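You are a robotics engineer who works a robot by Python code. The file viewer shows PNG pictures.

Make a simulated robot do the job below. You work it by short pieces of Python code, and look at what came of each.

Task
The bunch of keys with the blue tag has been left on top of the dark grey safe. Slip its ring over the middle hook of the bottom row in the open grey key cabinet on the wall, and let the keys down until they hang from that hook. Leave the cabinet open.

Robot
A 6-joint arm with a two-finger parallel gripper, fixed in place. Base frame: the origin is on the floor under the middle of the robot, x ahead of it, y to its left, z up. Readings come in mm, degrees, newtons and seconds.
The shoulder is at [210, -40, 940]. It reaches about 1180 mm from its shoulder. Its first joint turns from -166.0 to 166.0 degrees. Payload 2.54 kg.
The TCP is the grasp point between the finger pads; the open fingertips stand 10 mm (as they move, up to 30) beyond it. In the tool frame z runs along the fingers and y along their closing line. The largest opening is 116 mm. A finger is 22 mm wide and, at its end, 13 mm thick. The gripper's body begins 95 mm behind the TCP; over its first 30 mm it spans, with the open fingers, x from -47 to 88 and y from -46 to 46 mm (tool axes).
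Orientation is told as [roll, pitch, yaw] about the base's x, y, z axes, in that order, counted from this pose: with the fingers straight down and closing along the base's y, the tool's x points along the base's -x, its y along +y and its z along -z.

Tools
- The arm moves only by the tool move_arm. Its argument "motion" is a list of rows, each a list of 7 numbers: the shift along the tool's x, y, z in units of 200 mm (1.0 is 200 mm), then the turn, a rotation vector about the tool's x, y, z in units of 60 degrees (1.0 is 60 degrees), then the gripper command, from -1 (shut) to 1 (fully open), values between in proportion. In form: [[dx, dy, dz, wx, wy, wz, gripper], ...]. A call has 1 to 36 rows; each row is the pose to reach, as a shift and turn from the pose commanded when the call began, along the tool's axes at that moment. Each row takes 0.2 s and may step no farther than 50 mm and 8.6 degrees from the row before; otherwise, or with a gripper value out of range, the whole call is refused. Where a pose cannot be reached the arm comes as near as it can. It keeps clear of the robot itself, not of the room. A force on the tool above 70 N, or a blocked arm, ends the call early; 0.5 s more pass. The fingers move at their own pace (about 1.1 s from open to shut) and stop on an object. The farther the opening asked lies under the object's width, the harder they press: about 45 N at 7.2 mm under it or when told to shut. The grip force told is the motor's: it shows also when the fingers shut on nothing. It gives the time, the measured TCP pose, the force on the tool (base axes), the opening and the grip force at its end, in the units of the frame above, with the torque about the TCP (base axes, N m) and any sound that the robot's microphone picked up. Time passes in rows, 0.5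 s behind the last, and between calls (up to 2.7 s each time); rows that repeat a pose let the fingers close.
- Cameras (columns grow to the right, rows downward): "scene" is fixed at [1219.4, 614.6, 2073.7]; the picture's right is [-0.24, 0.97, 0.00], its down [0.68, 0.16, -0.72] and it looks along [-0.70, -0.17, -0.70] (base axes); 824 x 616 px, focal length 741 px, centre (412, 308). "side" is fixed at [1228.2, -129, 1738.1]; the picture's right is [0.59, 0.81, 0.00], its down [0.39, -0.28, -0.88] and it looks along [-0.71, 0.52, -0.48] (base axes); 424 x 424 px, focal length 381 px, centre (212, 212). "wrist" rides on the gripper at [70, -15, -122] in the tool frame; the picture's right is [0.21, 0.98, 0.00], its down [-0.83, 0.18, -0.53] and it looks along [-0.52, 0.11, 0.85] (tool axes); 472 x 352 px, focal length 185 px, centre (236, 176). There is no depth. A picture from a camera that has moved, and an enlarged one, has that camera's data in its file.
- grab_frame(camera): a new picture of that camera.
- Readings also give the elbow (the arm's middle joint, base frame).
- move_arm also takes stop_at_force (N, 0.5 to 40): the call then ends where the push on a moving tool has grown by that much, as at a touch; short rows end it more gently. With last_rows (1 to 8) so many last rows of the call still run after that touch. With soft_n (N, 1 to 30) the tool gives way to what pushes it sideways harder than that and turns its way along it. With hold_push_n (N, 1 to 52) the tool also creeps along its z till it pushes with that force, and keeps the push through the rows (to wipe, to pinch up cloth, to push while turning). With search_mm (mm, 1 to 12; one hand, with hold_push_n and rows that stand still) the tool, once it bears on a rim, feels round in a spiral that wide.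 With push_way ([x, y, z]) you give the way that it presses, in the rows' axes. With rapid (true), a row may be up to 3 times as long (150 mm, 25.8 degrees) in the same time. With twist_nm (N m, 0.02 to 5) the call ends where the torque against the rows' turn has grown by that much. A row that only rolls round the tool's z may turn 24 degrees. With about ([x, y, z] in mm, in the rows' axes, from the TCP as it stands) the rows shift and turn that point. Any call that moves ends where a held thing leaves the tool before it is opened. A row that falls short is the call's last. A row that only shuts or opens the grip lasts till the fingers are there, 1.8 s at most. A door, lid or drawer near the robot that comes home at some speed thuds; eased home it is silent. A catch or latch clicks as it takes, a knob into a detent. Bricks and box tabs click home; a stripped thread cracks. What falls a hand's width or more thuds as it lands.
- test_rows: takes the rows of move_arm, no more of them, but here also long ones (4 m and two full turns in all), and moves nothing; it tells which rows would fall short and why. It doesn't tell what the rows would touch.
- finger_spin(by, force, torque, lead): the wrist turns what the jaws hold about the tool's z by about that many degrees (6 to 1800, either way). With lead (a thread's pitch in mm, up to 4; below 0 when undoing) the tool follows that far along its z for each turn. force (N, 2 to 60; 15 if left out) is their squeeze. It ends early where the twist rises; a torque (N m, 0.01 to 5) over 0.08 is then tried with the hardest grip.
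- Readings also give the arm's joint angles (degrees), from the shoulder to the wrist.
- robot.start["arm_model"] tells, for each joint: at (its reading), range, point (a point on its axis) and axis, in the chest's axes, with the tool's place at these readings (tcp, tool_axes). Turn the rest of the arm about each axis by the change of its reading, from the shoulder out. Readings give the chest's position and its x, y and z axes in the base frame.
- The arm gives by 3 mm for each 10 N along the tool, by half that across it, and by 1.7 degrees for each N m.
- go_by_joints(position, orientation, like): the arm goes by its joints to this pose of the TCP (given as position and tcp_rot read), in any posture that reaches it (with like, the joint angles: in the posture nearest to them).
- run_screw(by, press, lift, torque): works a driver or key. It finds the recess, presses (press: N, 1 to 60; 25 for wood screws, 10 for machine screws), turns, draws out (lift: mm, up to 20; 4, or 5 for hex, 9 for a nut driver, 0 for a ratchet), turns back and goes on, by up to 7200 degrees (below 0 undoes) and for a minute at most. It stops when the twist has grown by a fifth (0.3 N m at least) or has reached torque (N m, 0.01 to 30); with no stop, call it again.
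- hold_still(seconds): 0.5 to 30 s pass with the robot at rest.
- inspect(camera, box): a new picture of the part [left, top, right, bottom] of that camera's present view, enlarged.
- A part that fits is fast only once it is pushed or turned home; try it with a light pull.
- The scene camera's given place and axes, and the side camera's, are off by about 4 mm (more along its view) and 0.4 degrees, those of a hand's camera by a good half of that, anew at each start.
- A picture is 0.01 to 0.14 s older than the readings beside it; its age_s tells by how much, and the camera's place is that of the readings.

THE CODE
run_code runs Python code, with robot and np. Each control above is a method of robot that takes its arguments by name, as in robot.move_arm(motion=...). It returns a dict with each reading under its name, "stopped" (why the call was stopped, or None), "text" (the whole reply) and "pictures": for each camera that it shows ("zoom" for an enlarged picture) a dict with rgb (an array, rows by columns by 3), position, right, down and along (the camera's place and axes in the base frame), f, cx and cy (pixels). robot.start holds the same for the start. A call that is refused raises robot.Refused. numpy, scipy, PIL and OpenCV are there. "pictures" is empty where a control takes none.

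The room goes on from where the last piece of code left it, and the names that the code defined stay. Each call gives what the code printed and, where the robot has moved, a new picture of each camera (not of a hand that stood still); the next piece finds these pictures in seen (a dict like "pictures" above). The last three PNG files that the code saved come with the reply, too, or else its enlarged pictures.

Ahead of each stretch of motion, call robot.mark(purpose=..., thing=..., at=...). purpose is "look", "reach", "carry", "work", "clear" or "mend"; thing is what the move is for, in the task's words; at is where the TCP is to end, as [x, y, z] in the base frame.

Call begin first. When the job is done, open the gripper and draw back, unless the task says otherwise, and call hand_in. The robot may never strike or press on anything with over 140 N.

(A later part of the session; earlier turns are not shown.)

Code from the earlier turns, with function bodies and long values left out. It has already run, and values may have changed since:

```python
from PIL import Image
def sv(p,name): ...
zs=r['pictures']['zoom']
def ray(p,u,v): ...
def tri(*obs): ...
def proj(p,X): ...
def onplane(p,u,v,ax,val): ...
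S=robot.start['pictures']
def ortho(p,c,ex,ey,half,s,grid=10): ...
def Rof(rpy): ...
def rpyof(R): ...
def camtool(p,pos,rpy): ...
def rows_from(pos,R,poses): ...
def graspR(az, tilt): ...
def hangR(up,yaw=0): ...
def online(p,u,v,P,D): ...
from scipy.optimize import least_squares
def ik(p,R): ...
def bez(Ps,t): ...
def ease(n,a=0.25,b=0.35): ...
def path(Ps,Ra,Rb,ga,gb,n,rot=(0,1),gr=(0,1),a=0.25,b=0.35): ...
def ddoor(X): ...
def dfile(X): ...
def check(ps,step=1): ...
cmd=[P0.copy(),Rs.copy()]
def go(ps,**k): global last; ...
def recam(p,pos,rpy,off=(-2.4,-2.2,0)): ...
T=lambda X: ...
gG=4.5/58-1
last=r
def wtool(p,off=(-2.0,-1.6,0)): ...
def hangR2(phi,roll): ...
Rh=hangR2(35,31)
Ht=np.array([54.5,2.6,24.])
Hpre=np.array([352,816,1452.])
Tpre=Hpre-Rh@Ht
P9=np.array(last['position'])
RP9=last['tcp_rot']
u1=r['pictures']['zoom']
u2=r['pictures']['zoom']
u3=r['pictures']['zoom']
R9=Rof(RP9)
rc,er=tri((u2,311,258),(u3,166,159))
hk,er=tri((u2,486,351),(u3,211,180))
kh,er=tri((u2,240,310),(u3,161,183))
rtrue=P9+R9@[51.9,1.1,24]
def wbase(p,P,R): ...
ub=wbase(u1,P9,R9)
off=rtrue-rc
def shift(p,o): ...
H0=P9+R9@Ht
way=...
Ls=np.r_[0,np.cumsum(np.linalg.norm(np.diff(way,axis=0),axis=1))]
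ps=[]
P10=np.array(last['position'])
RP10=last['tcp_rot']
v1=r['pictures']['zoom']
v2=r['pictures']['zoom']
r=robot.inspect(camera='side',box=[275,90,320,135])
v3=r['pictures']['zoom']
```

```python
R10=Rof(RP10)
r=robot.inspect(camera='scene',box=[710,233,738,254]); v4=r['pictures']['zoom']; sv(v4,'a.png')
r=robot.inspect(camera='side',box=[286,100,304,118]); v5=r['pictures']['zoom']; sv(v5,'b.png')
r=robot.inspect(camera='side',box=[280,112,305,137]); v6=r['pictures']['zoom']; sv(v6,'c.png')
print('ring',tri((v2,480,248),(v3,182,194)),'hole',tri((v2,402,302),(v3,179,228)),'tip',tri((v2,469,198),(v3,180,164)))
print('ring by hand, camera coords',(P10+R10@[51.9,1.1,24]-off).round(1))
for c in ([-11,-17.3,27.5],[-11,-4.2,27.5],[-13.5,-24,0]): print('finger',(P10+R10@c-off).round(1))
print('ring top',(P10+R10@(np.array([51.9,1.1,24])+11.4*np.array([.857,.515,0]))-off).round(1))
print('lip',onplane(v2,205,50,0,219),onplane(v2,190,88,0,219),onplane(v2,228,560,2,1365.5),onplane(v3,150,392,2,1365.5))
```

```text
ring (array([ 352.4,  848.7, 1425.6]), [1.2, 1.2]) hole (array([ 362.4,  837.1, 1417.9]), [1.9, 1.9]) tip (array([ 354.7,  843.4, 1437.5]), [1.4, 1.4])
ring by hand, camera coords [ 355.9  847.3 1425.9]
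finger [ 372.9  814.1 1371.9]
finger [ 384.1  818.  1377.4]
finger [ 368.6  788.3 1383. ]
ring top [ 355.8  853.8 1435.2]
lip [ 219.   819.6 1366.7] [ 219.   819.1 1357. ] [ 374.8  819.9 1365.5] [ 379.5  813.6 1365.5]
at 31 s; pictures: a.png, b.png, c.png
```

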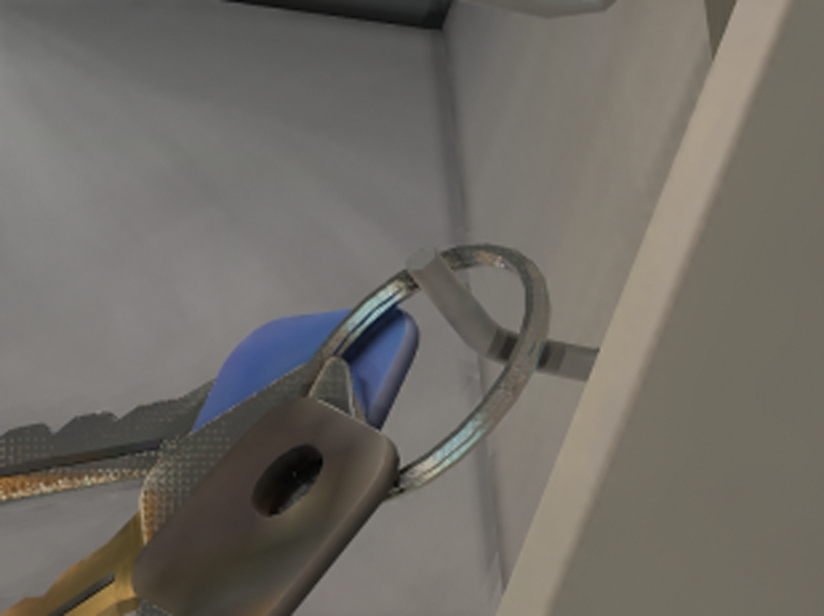

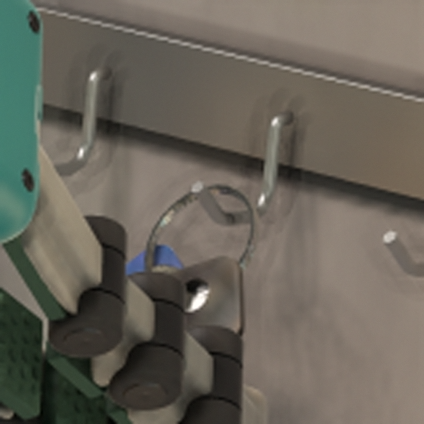

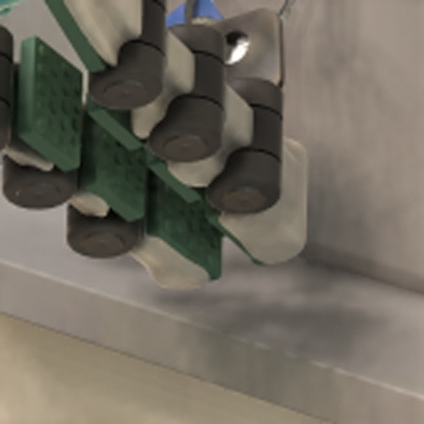

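```python
robot.mark(purpose='clear',thing='bunch of keys on the middle hook of the bottom row',at=[378,727,1457])
c0=cmd[0].copy();gR=14/58-1
ps=[(c0+[0,0.5,-1.0],cmd[1],gG),(c0+[0,0.7,-1.6],cmd[1],gR),(c0+[0,0.7,-1.6],cmd[1],gR),(c0+[0,0.7,-1.6],cmd[1],gR)]
r=go(ps)
r=robot.inspect(camera='wrist',box=[180,45,320,175]); sv(r['pictures']['zoom'],'a.png')
r=robot.inspect(camera='scene',box=[675,215,760,295]); sv(r['pictures']['zoom'],'b.png')
r=robot.inspect(camera='side',box=[275,90,320,135]); sv(r['pictures']['zoom'],'c.png')
```

```text
t: 31.8
position: [376.2, 809.6, 1397.2]
tcp_rot: [36.6, 44.6, -43.4]
force: [0.4, 0.4, 0.7]
mean force: [0.06, -0.12, -0.11]
wrist_torque: [0.06, 0.03, -0.01]
gripper_width: 13.5
grip_force: 0.1
joint angles: [-75.5, 33.3, 0.0, 54.8, 20.1, 37.4, 124.2]
elbow: [271.9, 197.1, 1312.9]
joints allow a turn about the tool's z of: [40.0, -290.0]
chest position: [211.1, 2.8, 939.3]
chest axes: [[1.0, 0.0, -0.0006], [0.0, 1.0, -0.0017], [0.0006, 0.0017, 1.0]]
at 32 s; pictures: scene, wrist, side, a.png, b.png, c.png
```

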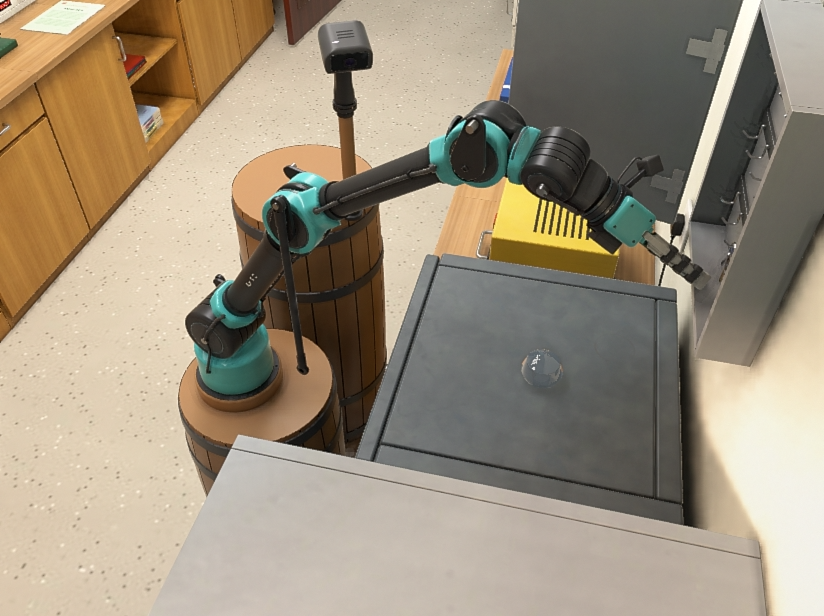

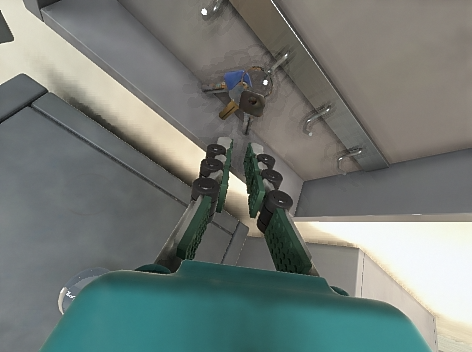

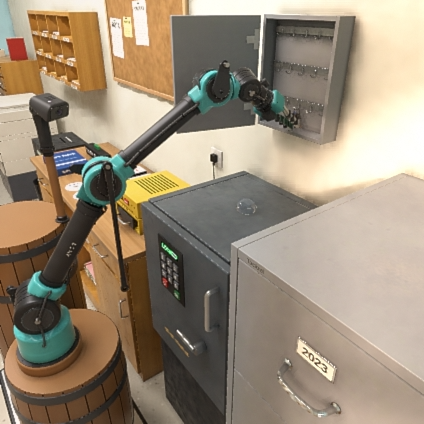

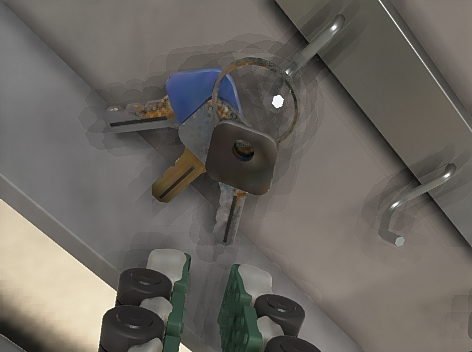

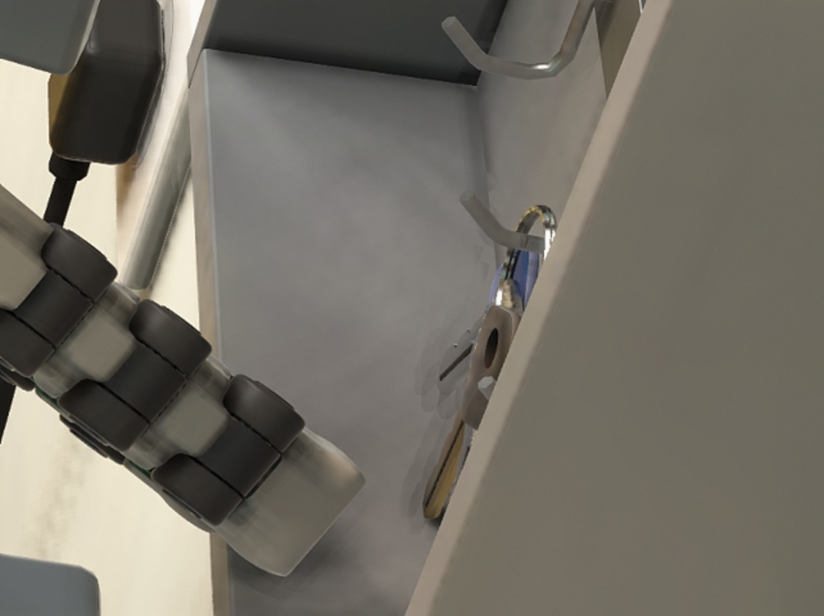

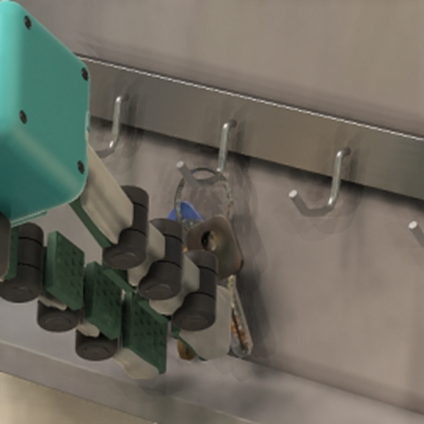

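```python
c0=cmd[0].copy();end=c0-140*cmd[1][:,2]
ps=path([c0,end],cmd[1],cmd[1],gR,1,10,gr=(0.2,0.7),a=0.35,b=0.4)
check(ps,3)
robot.mark(purpose='clear',thing='key cabinet',at=[float(x) for x in end.round(0)])
r=go(ps)
r=robot.inspect(camera='wrist',box=[170,70,310,190]); sv(r['pictures']['zoom'],'a.png')
r=robot.inspect(camera='scene',box=[685,225,750,295]); w2=r['pictures']['zoom']; sv(w2,'b.png')
r=robot.inspect(camera='side',box=[262,80,327,145]); w3=r['pictures']['zoom']; sv(w3,'c.png')
```

```text
0 [ 378.  806. 1400.] [-75.  30.  14.  62. 134.] door 95 file 324
3 [ 378.  766. 1428.] [-74.  25.  14.  64. 133.] door 106 file 322
6 [ 378.  719. 1461.] [-73.  20.  15.  66. 133.] door 101 file 312
9 [ 378.  694. 1478.] [-72.  18.  16.  68. 132.] door 107 file 319
t: 34.1
position: [375.9, 694.9, 1478.9]
tcp_rot: [36.1, 44.5, -43.5]
force: [0.0, -0.8, 0.3]
wrist_torque: [0.01, 0.0, 0.0]
gripper_width: 115.8
grip_force: 0.1
joint angles: [-72.5, 22.4, 0.0, 47.0, 23.5, 38.8, 119.9]
elbow: [263.1, 120.7, 1352.4]
joints allow a turn about the tool's z of: [50.0, -290.0]
chest position: [211.1, 2.4, 939.3]
chest axes: [[1.0, 0.0, -0.0006], [0.0, 1.0, -0.0012], [0.0006, 0.0012, 1.0]]
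at 34 s; pictures: scene, wrist, side, a.png, b.png, c.png
```

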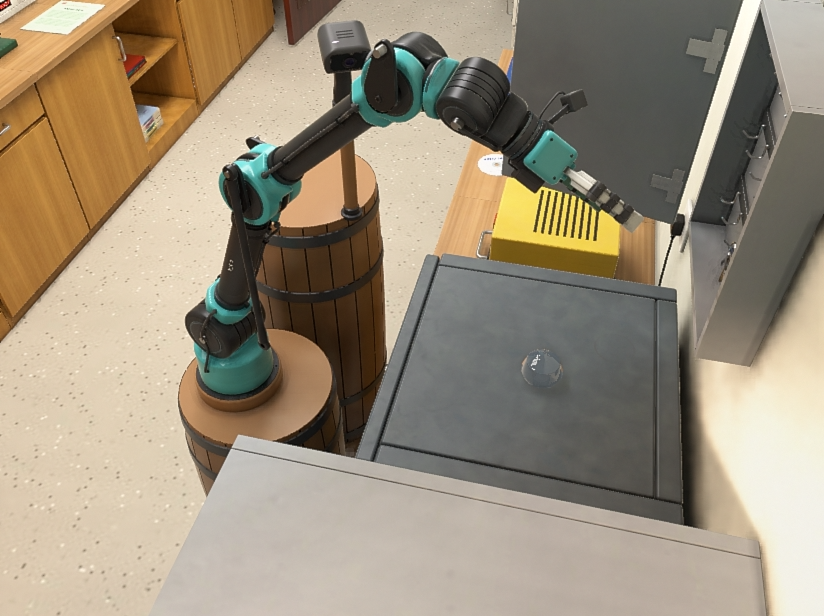

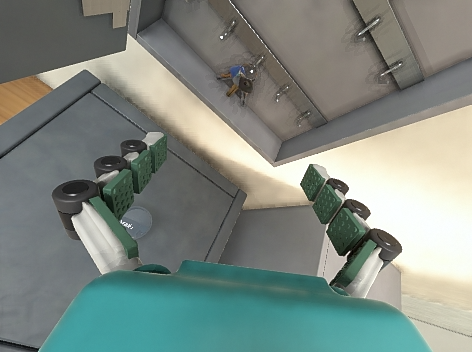

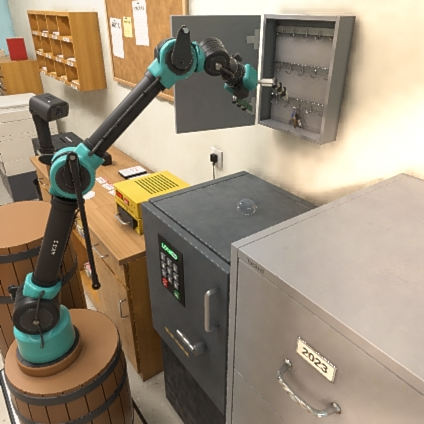

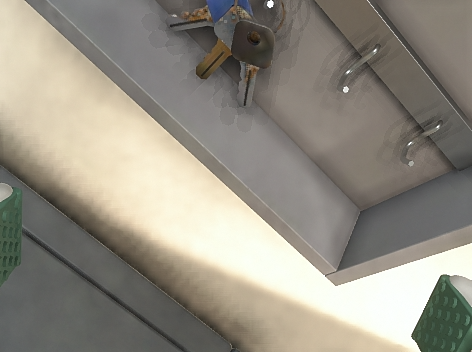

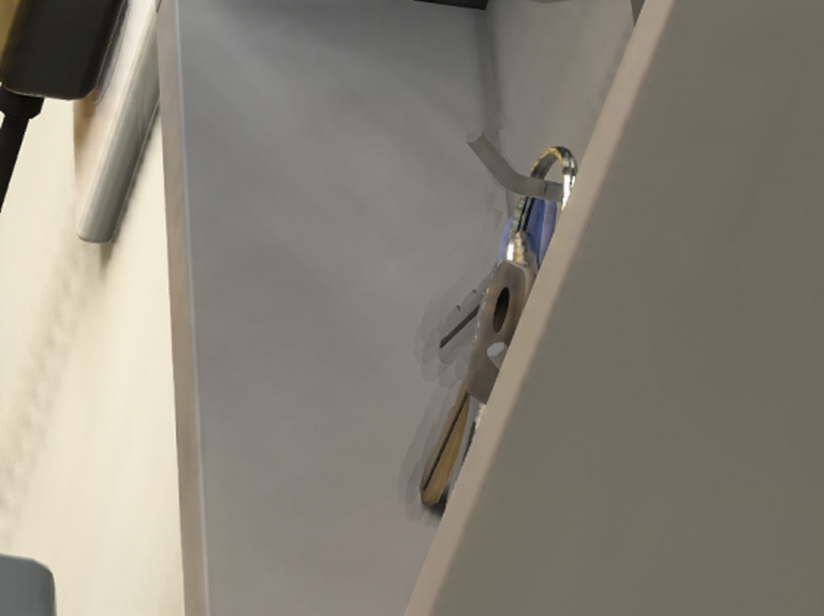

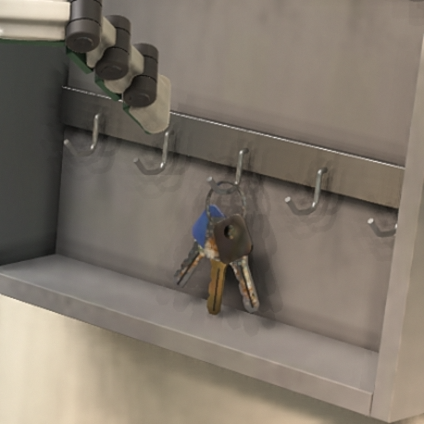

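```python
r=robot.inspect(camera='scene',box=[715,234,741,260]); x2=r['pictures']['zoom']; sv(x2,'a.png')
r=robot.inspect(camera='side',box=[286,103,312,135]); x3=r['pictures']['zoom']; sv(x3,'b.png')
r=robot.inspect(camera='wrist',box=[210,45,280,112]); x1=r['pictures']['zoom']; sv(x1,'c.png')
print('gold tip',tri((w2,428,503),(w3,213,314)))
print('hole',tri((w2,502,308),(w3,231,233)))
print('blue tip',tri((w2,438,352),(w3,178,283)))
print('hook tip',tri((w2,474,136),(w3,211,180)))
print('floor',tri((w2,487,9),(w3,55,255)))
```

```text
gold tip (array([ 355.5,  856. , 1365.3]), [1.2, 1.2])
hole (array([ 362.3,  854.4, 1410.5]), [2.3, 2.3])
blue tip (array([ 329.2,  856.1, 1375.7]), [1.0, 1.0])
hook tip (array([ 355.6,  842.9, 1437.7]), [2.1, 2.1])
floor (array([ 217.7,  873.5, 1364.5]), [1.8, 1.8])
at 34 s; pictures: a.png, b.png, c.png
```

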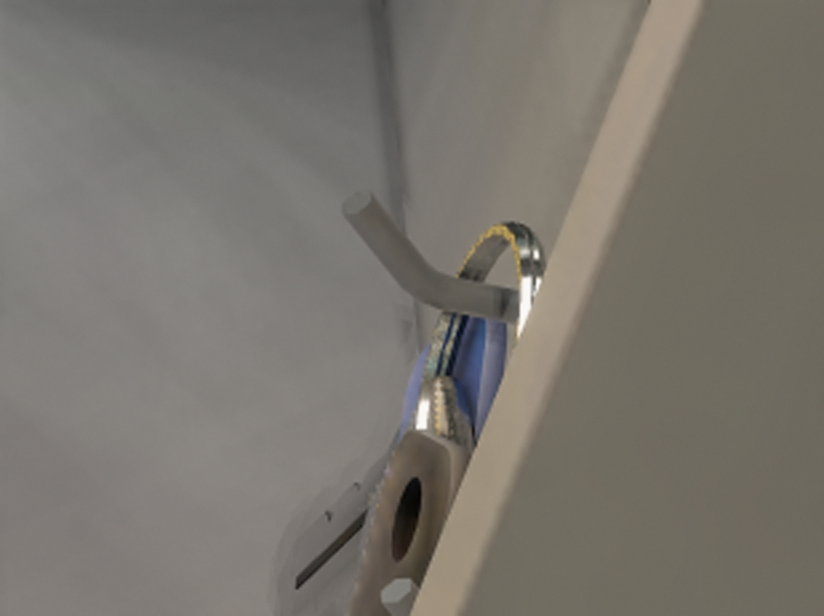

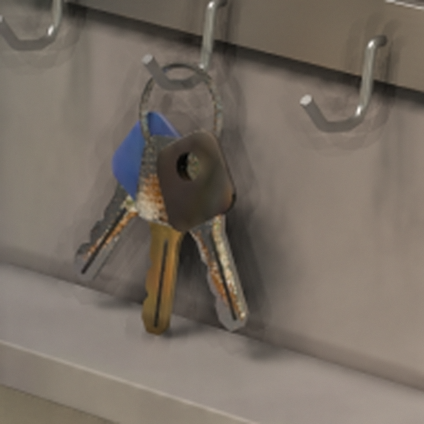

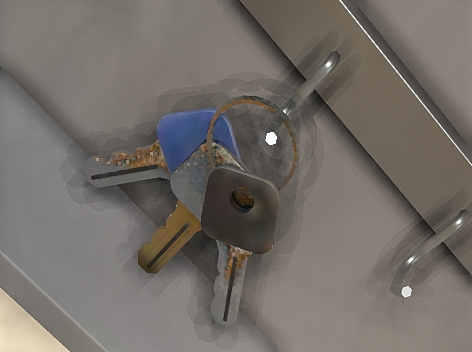

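```python
print('scene: wire centre',onplane(x2,470,297,0,355.6),onplane(x2,500,303,0,355.6),'wire top edge',onplane(x2,490,285,0,355.6))
from PIL import ImageDraw
def ringfit(p,pts,y0):
    def f(c):
        th=np.linspace(0,2*np.pi,720);X=np.c_[355.6+11.9*np.cos(th),c[0]+0*th,c[1]+11.9*np.sin(th)]
        U=np.array([proj(p,x) for x in X]);return [np.min(np.linalg.norm(U-q,axis=1)) for q in pts]
    s=least_squares(f,[y0,1422.],diff_step=1e-4);return s.x.round(1),np.round(s.fun,1)
print('scene ring (y,z of centre)',ringfit(x2,[(508,228),(482,250),(455,315),(440,355),(531,255),(527,300)],856.5))
print('side: tip',onplane(x3,155,334,1,856.5),'ring top',onplane(x3,180,66,1,856.5),'hook tip',onplane(x3,147,59,0,355.6))
print('side floor back edge',onplane(x3,60,283,1,873.3),onplane(x3,400,388,1,873.3),'front',onplane(x3,60,361,1,820),onplane(x3,220,412,1,820))
print('scene tip',onplane(w2,428,505,0,355.6),'floor corner',onplane(v2,476,86,0,218.5),onplane(v2,207,50,0,218.5))
a=np.asarray(robot.grab_frame(camera='scene')['pictures']['scene']['rgb']).astype(int);b=np.asarray(S['scene']['rgb']).astype(int)
Image.fromarray(np.clip(np.abs(a-b)*3,0,255).astype(np.uint8)).save('a.png')
```

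```text
scene: wire centre [ 355.6  853.4 1432.1] [ 355.6  855.9 1431.9] wire top edge [ 355.6  854.6 1433.7]
scene ring (y,z of centre) (array([ 856.2, 1425.5]), array([3.5, 1.1, 3.4, 8.6, 8.3, 4.2]))
side: tip [ 356.5  856.5 1364.2] ring top [ 355.4  856.5 1432.8] hook tip [ 355.6  843.8 1436.4]
side floor back edge [ 306.6  873.3 1363.5] [ 423.8  873.3 1363.4] front [ 358.1  820.  1363.9] [ 412.4  820.  1364. ]
scene tip [ 355.6  855.5 1366.4] floor corner [ 218.5  872.2 1366.8] [ 218.5  820.  1366.4]
at 34 s; pictures: a.png
```

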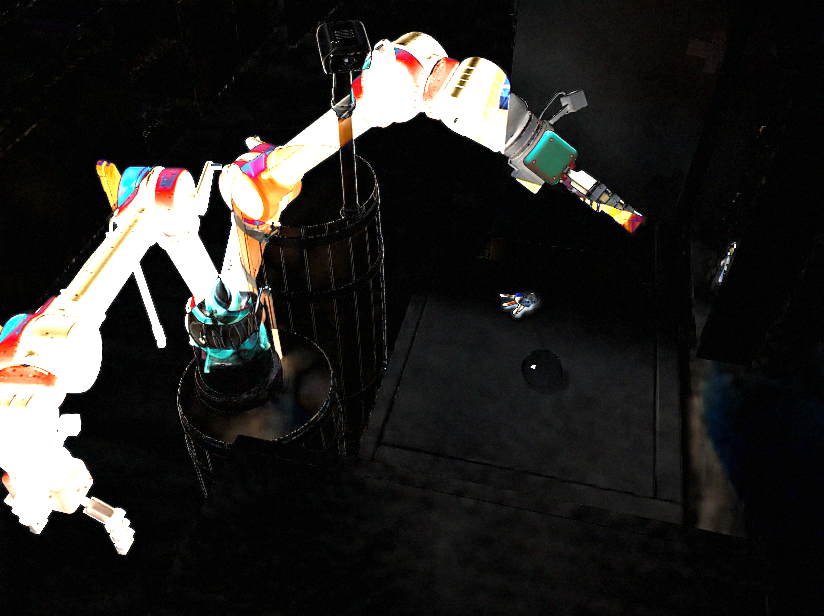

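```python
def circ(c,phi,rad=12.1,n=720,yaw=0):
    th=np.linspace(0,2*np.pi,n);up=np.array([0,np.sin(np.radians(phi)),np.cos(np.radians(phi))]);ex=np.array([np.cos(np.radians(yaw)),np.sin(np.radians(yaw)),0])
    return np.array(c)+rad*(np.cos(th)[:,None]*ex+np.sin(th)[:,None]*up)
def pj(p,X):
    d=X-p['position'];z=d@p['along'];return np.c_[p['cx']+p['f']*(d@p['right'])/z,p['cy']+p['f']*(d@p['down'])/z]
def dist(U,q):
    a=U[:-1];b=U[1:];t=np.clip(((q-a)*(b-a)).sum(1)/((b-a)**2).sum(1),0,1);return np.min(np.linalg.norm(a+t[:,None]*(b-a)-q,axis=1))
sideS=shift(S['side'],0)
def fit(obs,phi,c0,free=False):
    def f(v):
        X=circ(v[:3],v[3] if free else phi,yaw=v[4] if free else 0);o=[]
        for p,pts in obs:
            U=pj(p,X);sc=p['f']/np.linalg.norm(np.array(c0)-p['position'])
            o+=[dist(U,np.array(q,float))/sc for q in pts]
        return np.r_[o,0.02*(v[3]-phi),0.02*v[4]]
    s=least_squares(f,[*c0,phi,0.01]);return s.x.round(1),np.round(s.fun,1)
# bring the two fixed cameras to agree on the hook's tip
HT=np.array([355.6,843,1437.7])
def pin(p,u,v):
    o,d=ray(p,u,v);return shift(p,HT-(o+d*((HT-o)@d)))
v4p,v5p,x2p,x3p=pin(v4,423,259),pin(v5,198,187),pin(x2,357,204),pin(x3,147,59)
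print('at touch',fit([(v4p,[(335,345),(370,308),(405,283),(470,255),(510,262),(535,300),(528,350),(495,410),(450,455),(410,478)]),(v5p,[(150,255),(163,218),(180,200),(215,188),(240,198),(252,225),(246,258)])],35,[355,848,1426]))
print('now',fit([(x2p,[(508,230),(484,250),(470,275),(450,325),(438,360),(531,255),(527,300)]),(x3p,[(144,108),(152,85),(178,66),(205,76),(218,105),(217,130)])],0,[355,856,1423],True))
print('wire',onplane(x2p,470,297,0,355.6),onplane(x2p,500,303,0,355.6),onplane(x3p,180,83,0,355.6))
def overlay(p,X,name,k=2):
    im=Image.fromarray(np.asarray(p['rgb']).astype(np.uint8));im=im.resize((im.width*k,im.height*k),Image.BICUBIC);d=ImageDraw.Draw(im)
    for u in pj(p,X)[::10]*k: d.ellipse([u[0]-1,u[1]-1,u[0]+1,u[1]+1],fill=(255,0,0))
    im.save(name)
r=robot.inspect(camera='side',box=[289,104,303,118]); y3=r['pictures']['zoom']; sv(y3,'a.png')
r=robot.inspect(camera='side',box=[288,121,302,135]); y4=r['pictures']['zoom']; sv(y4,'b.png')
r=robot.inspect(camera='scene',box=[710,272,730,288]); y5=r['pictures']['zoom']; sv(y5,'c.png')
```

```text
at touch (array([ 355.2,  846. , 1425.6,   35. ,    0. ]), array([0.6, 0.6, 0.4, 0.3, 0.3, 0.2, 0.3, 0.7, 0.9, 0.7, 0. , 0.6, 0.8,
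       0.3, 0.4, 0. , 0.8, 0. , 0. ]))
now (array([ 355.9,  857.4, 1422. ,    3. ,    1.9]), array([0.5, 0.2, 0. , 0.1, 0.1, 0.4, 0.4, 0. , 0.3, 0.4, 0. , 0. , 0.2,
       0.1, 0. ]))
wire [ 355.6  854.5 1429.7] [ 355.6  857.  1429.6] [ 355.6  856.1 1429.9]
at 34 s; pictures: a.png, b.png, c.png
```

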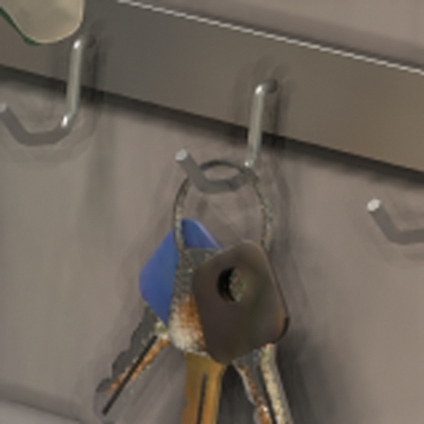

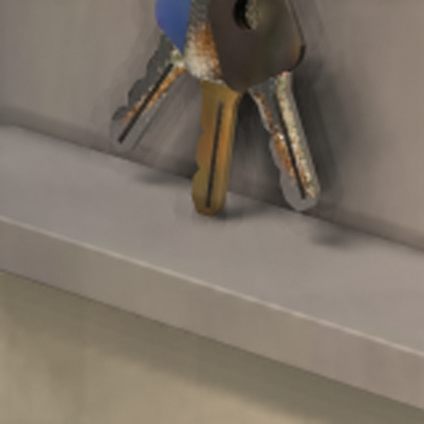

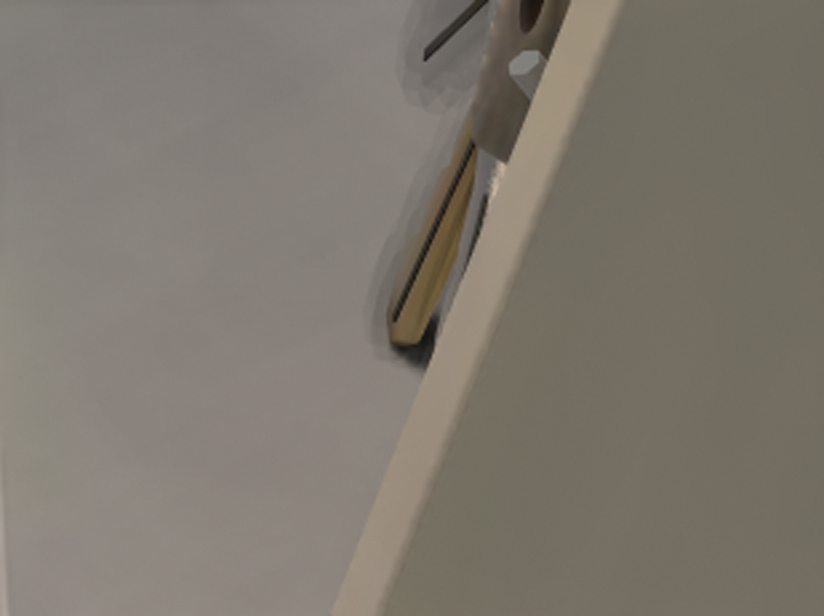

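```python
r=robot.hold_still(seconds=1.0);print(r['text'])
r=robot.inspect(camera='side',box=[286,103,312,135]); x3b=r['pictures']['zoom']; sv(x3b,'a.png')
r=robot.inspect(camera='scene',box=[710,272,730,288]); y5b=r['pictures']['zoom']; sv(y5b,'b.png')
r=robot.inspect(camera='scene',box=[715,234,741,260]); x2b=r['pictures']['zoom']; sv(x2b,'c.png')
```

```text
t: 35.1
position: [375.9, 695.3, 1478.6]
tcp_rot: [36.1, 44.6, -43.5]
force: [0.1, -0.2, -0.7]
mean force: [-0.02, 0.06, 0.1]
wrist_torque: [-0.01, 0.0, -0.04]
gripper_width: 115.8
grip_force: 0.0
joint angles: [-72.5, 22.4, 0.0, 47.0, 23.5, 38.8, 119.9]
elbow: [263.1, 120.7, 1352.4]
chest position: [211.1, 2.4, 939.3]
chest axes: [[1.0, 0.0, -0.0006], [0.0, 1.0, -0.0013], [0.0006, 0.0013, 1.0]]
at 35 s; pictures: scene, wrist, side, a.png, b.png, c.png
```

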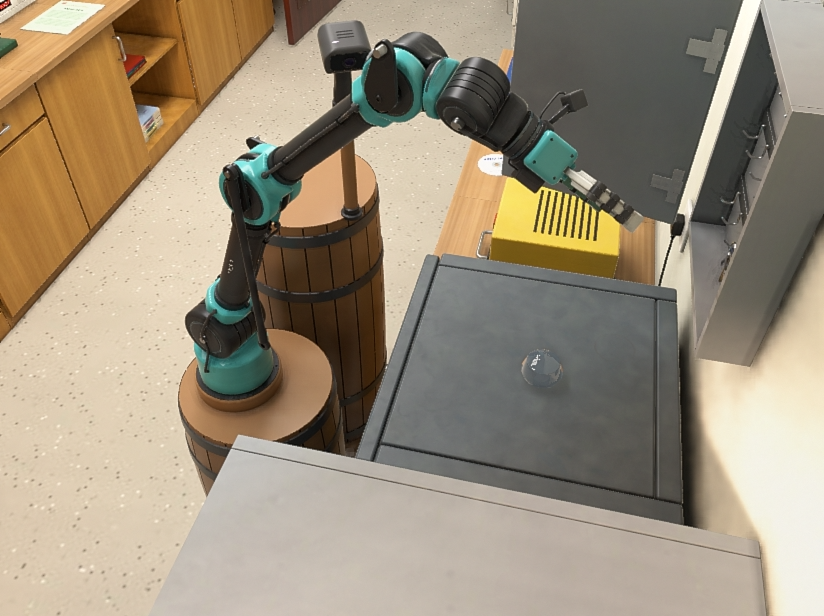

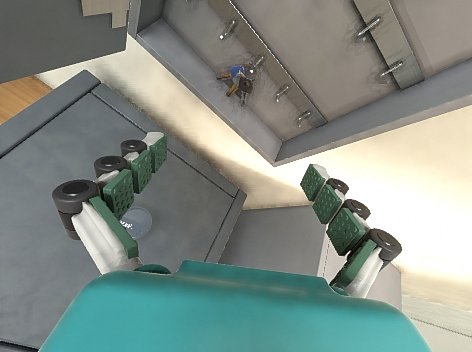

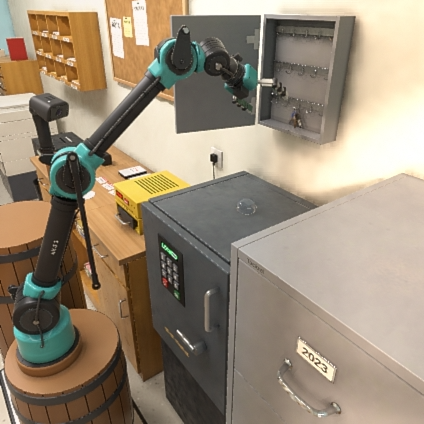

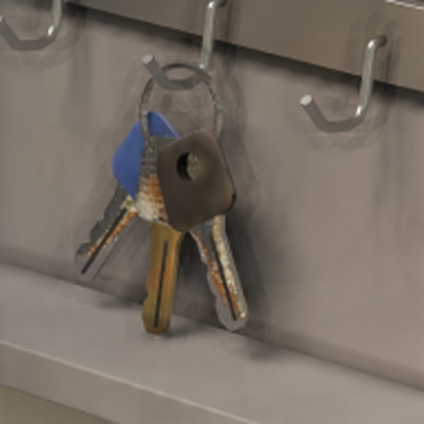

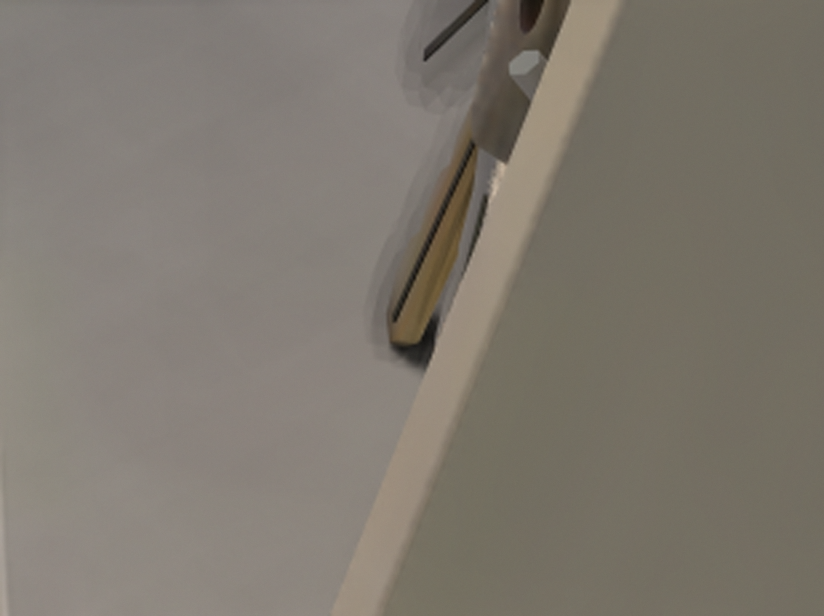

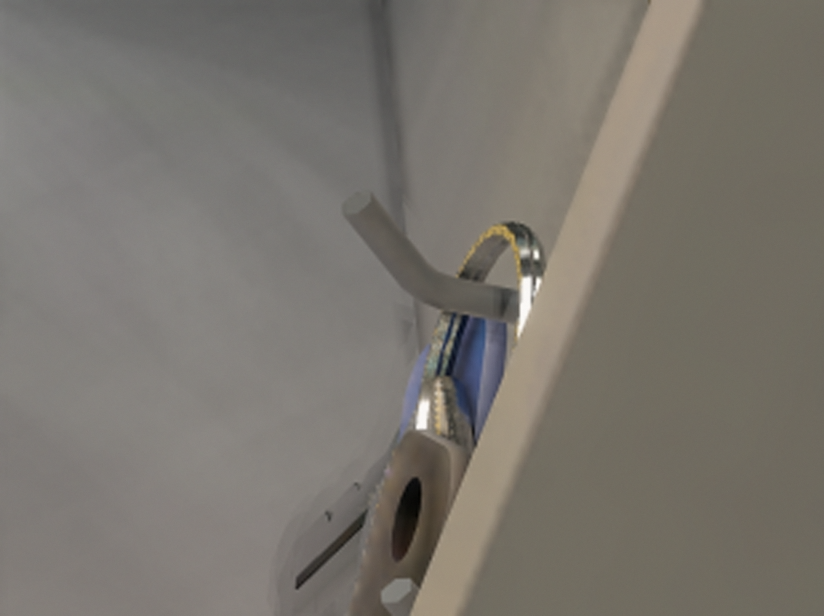

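Request:
hand_in()

```text
Handed in.
```

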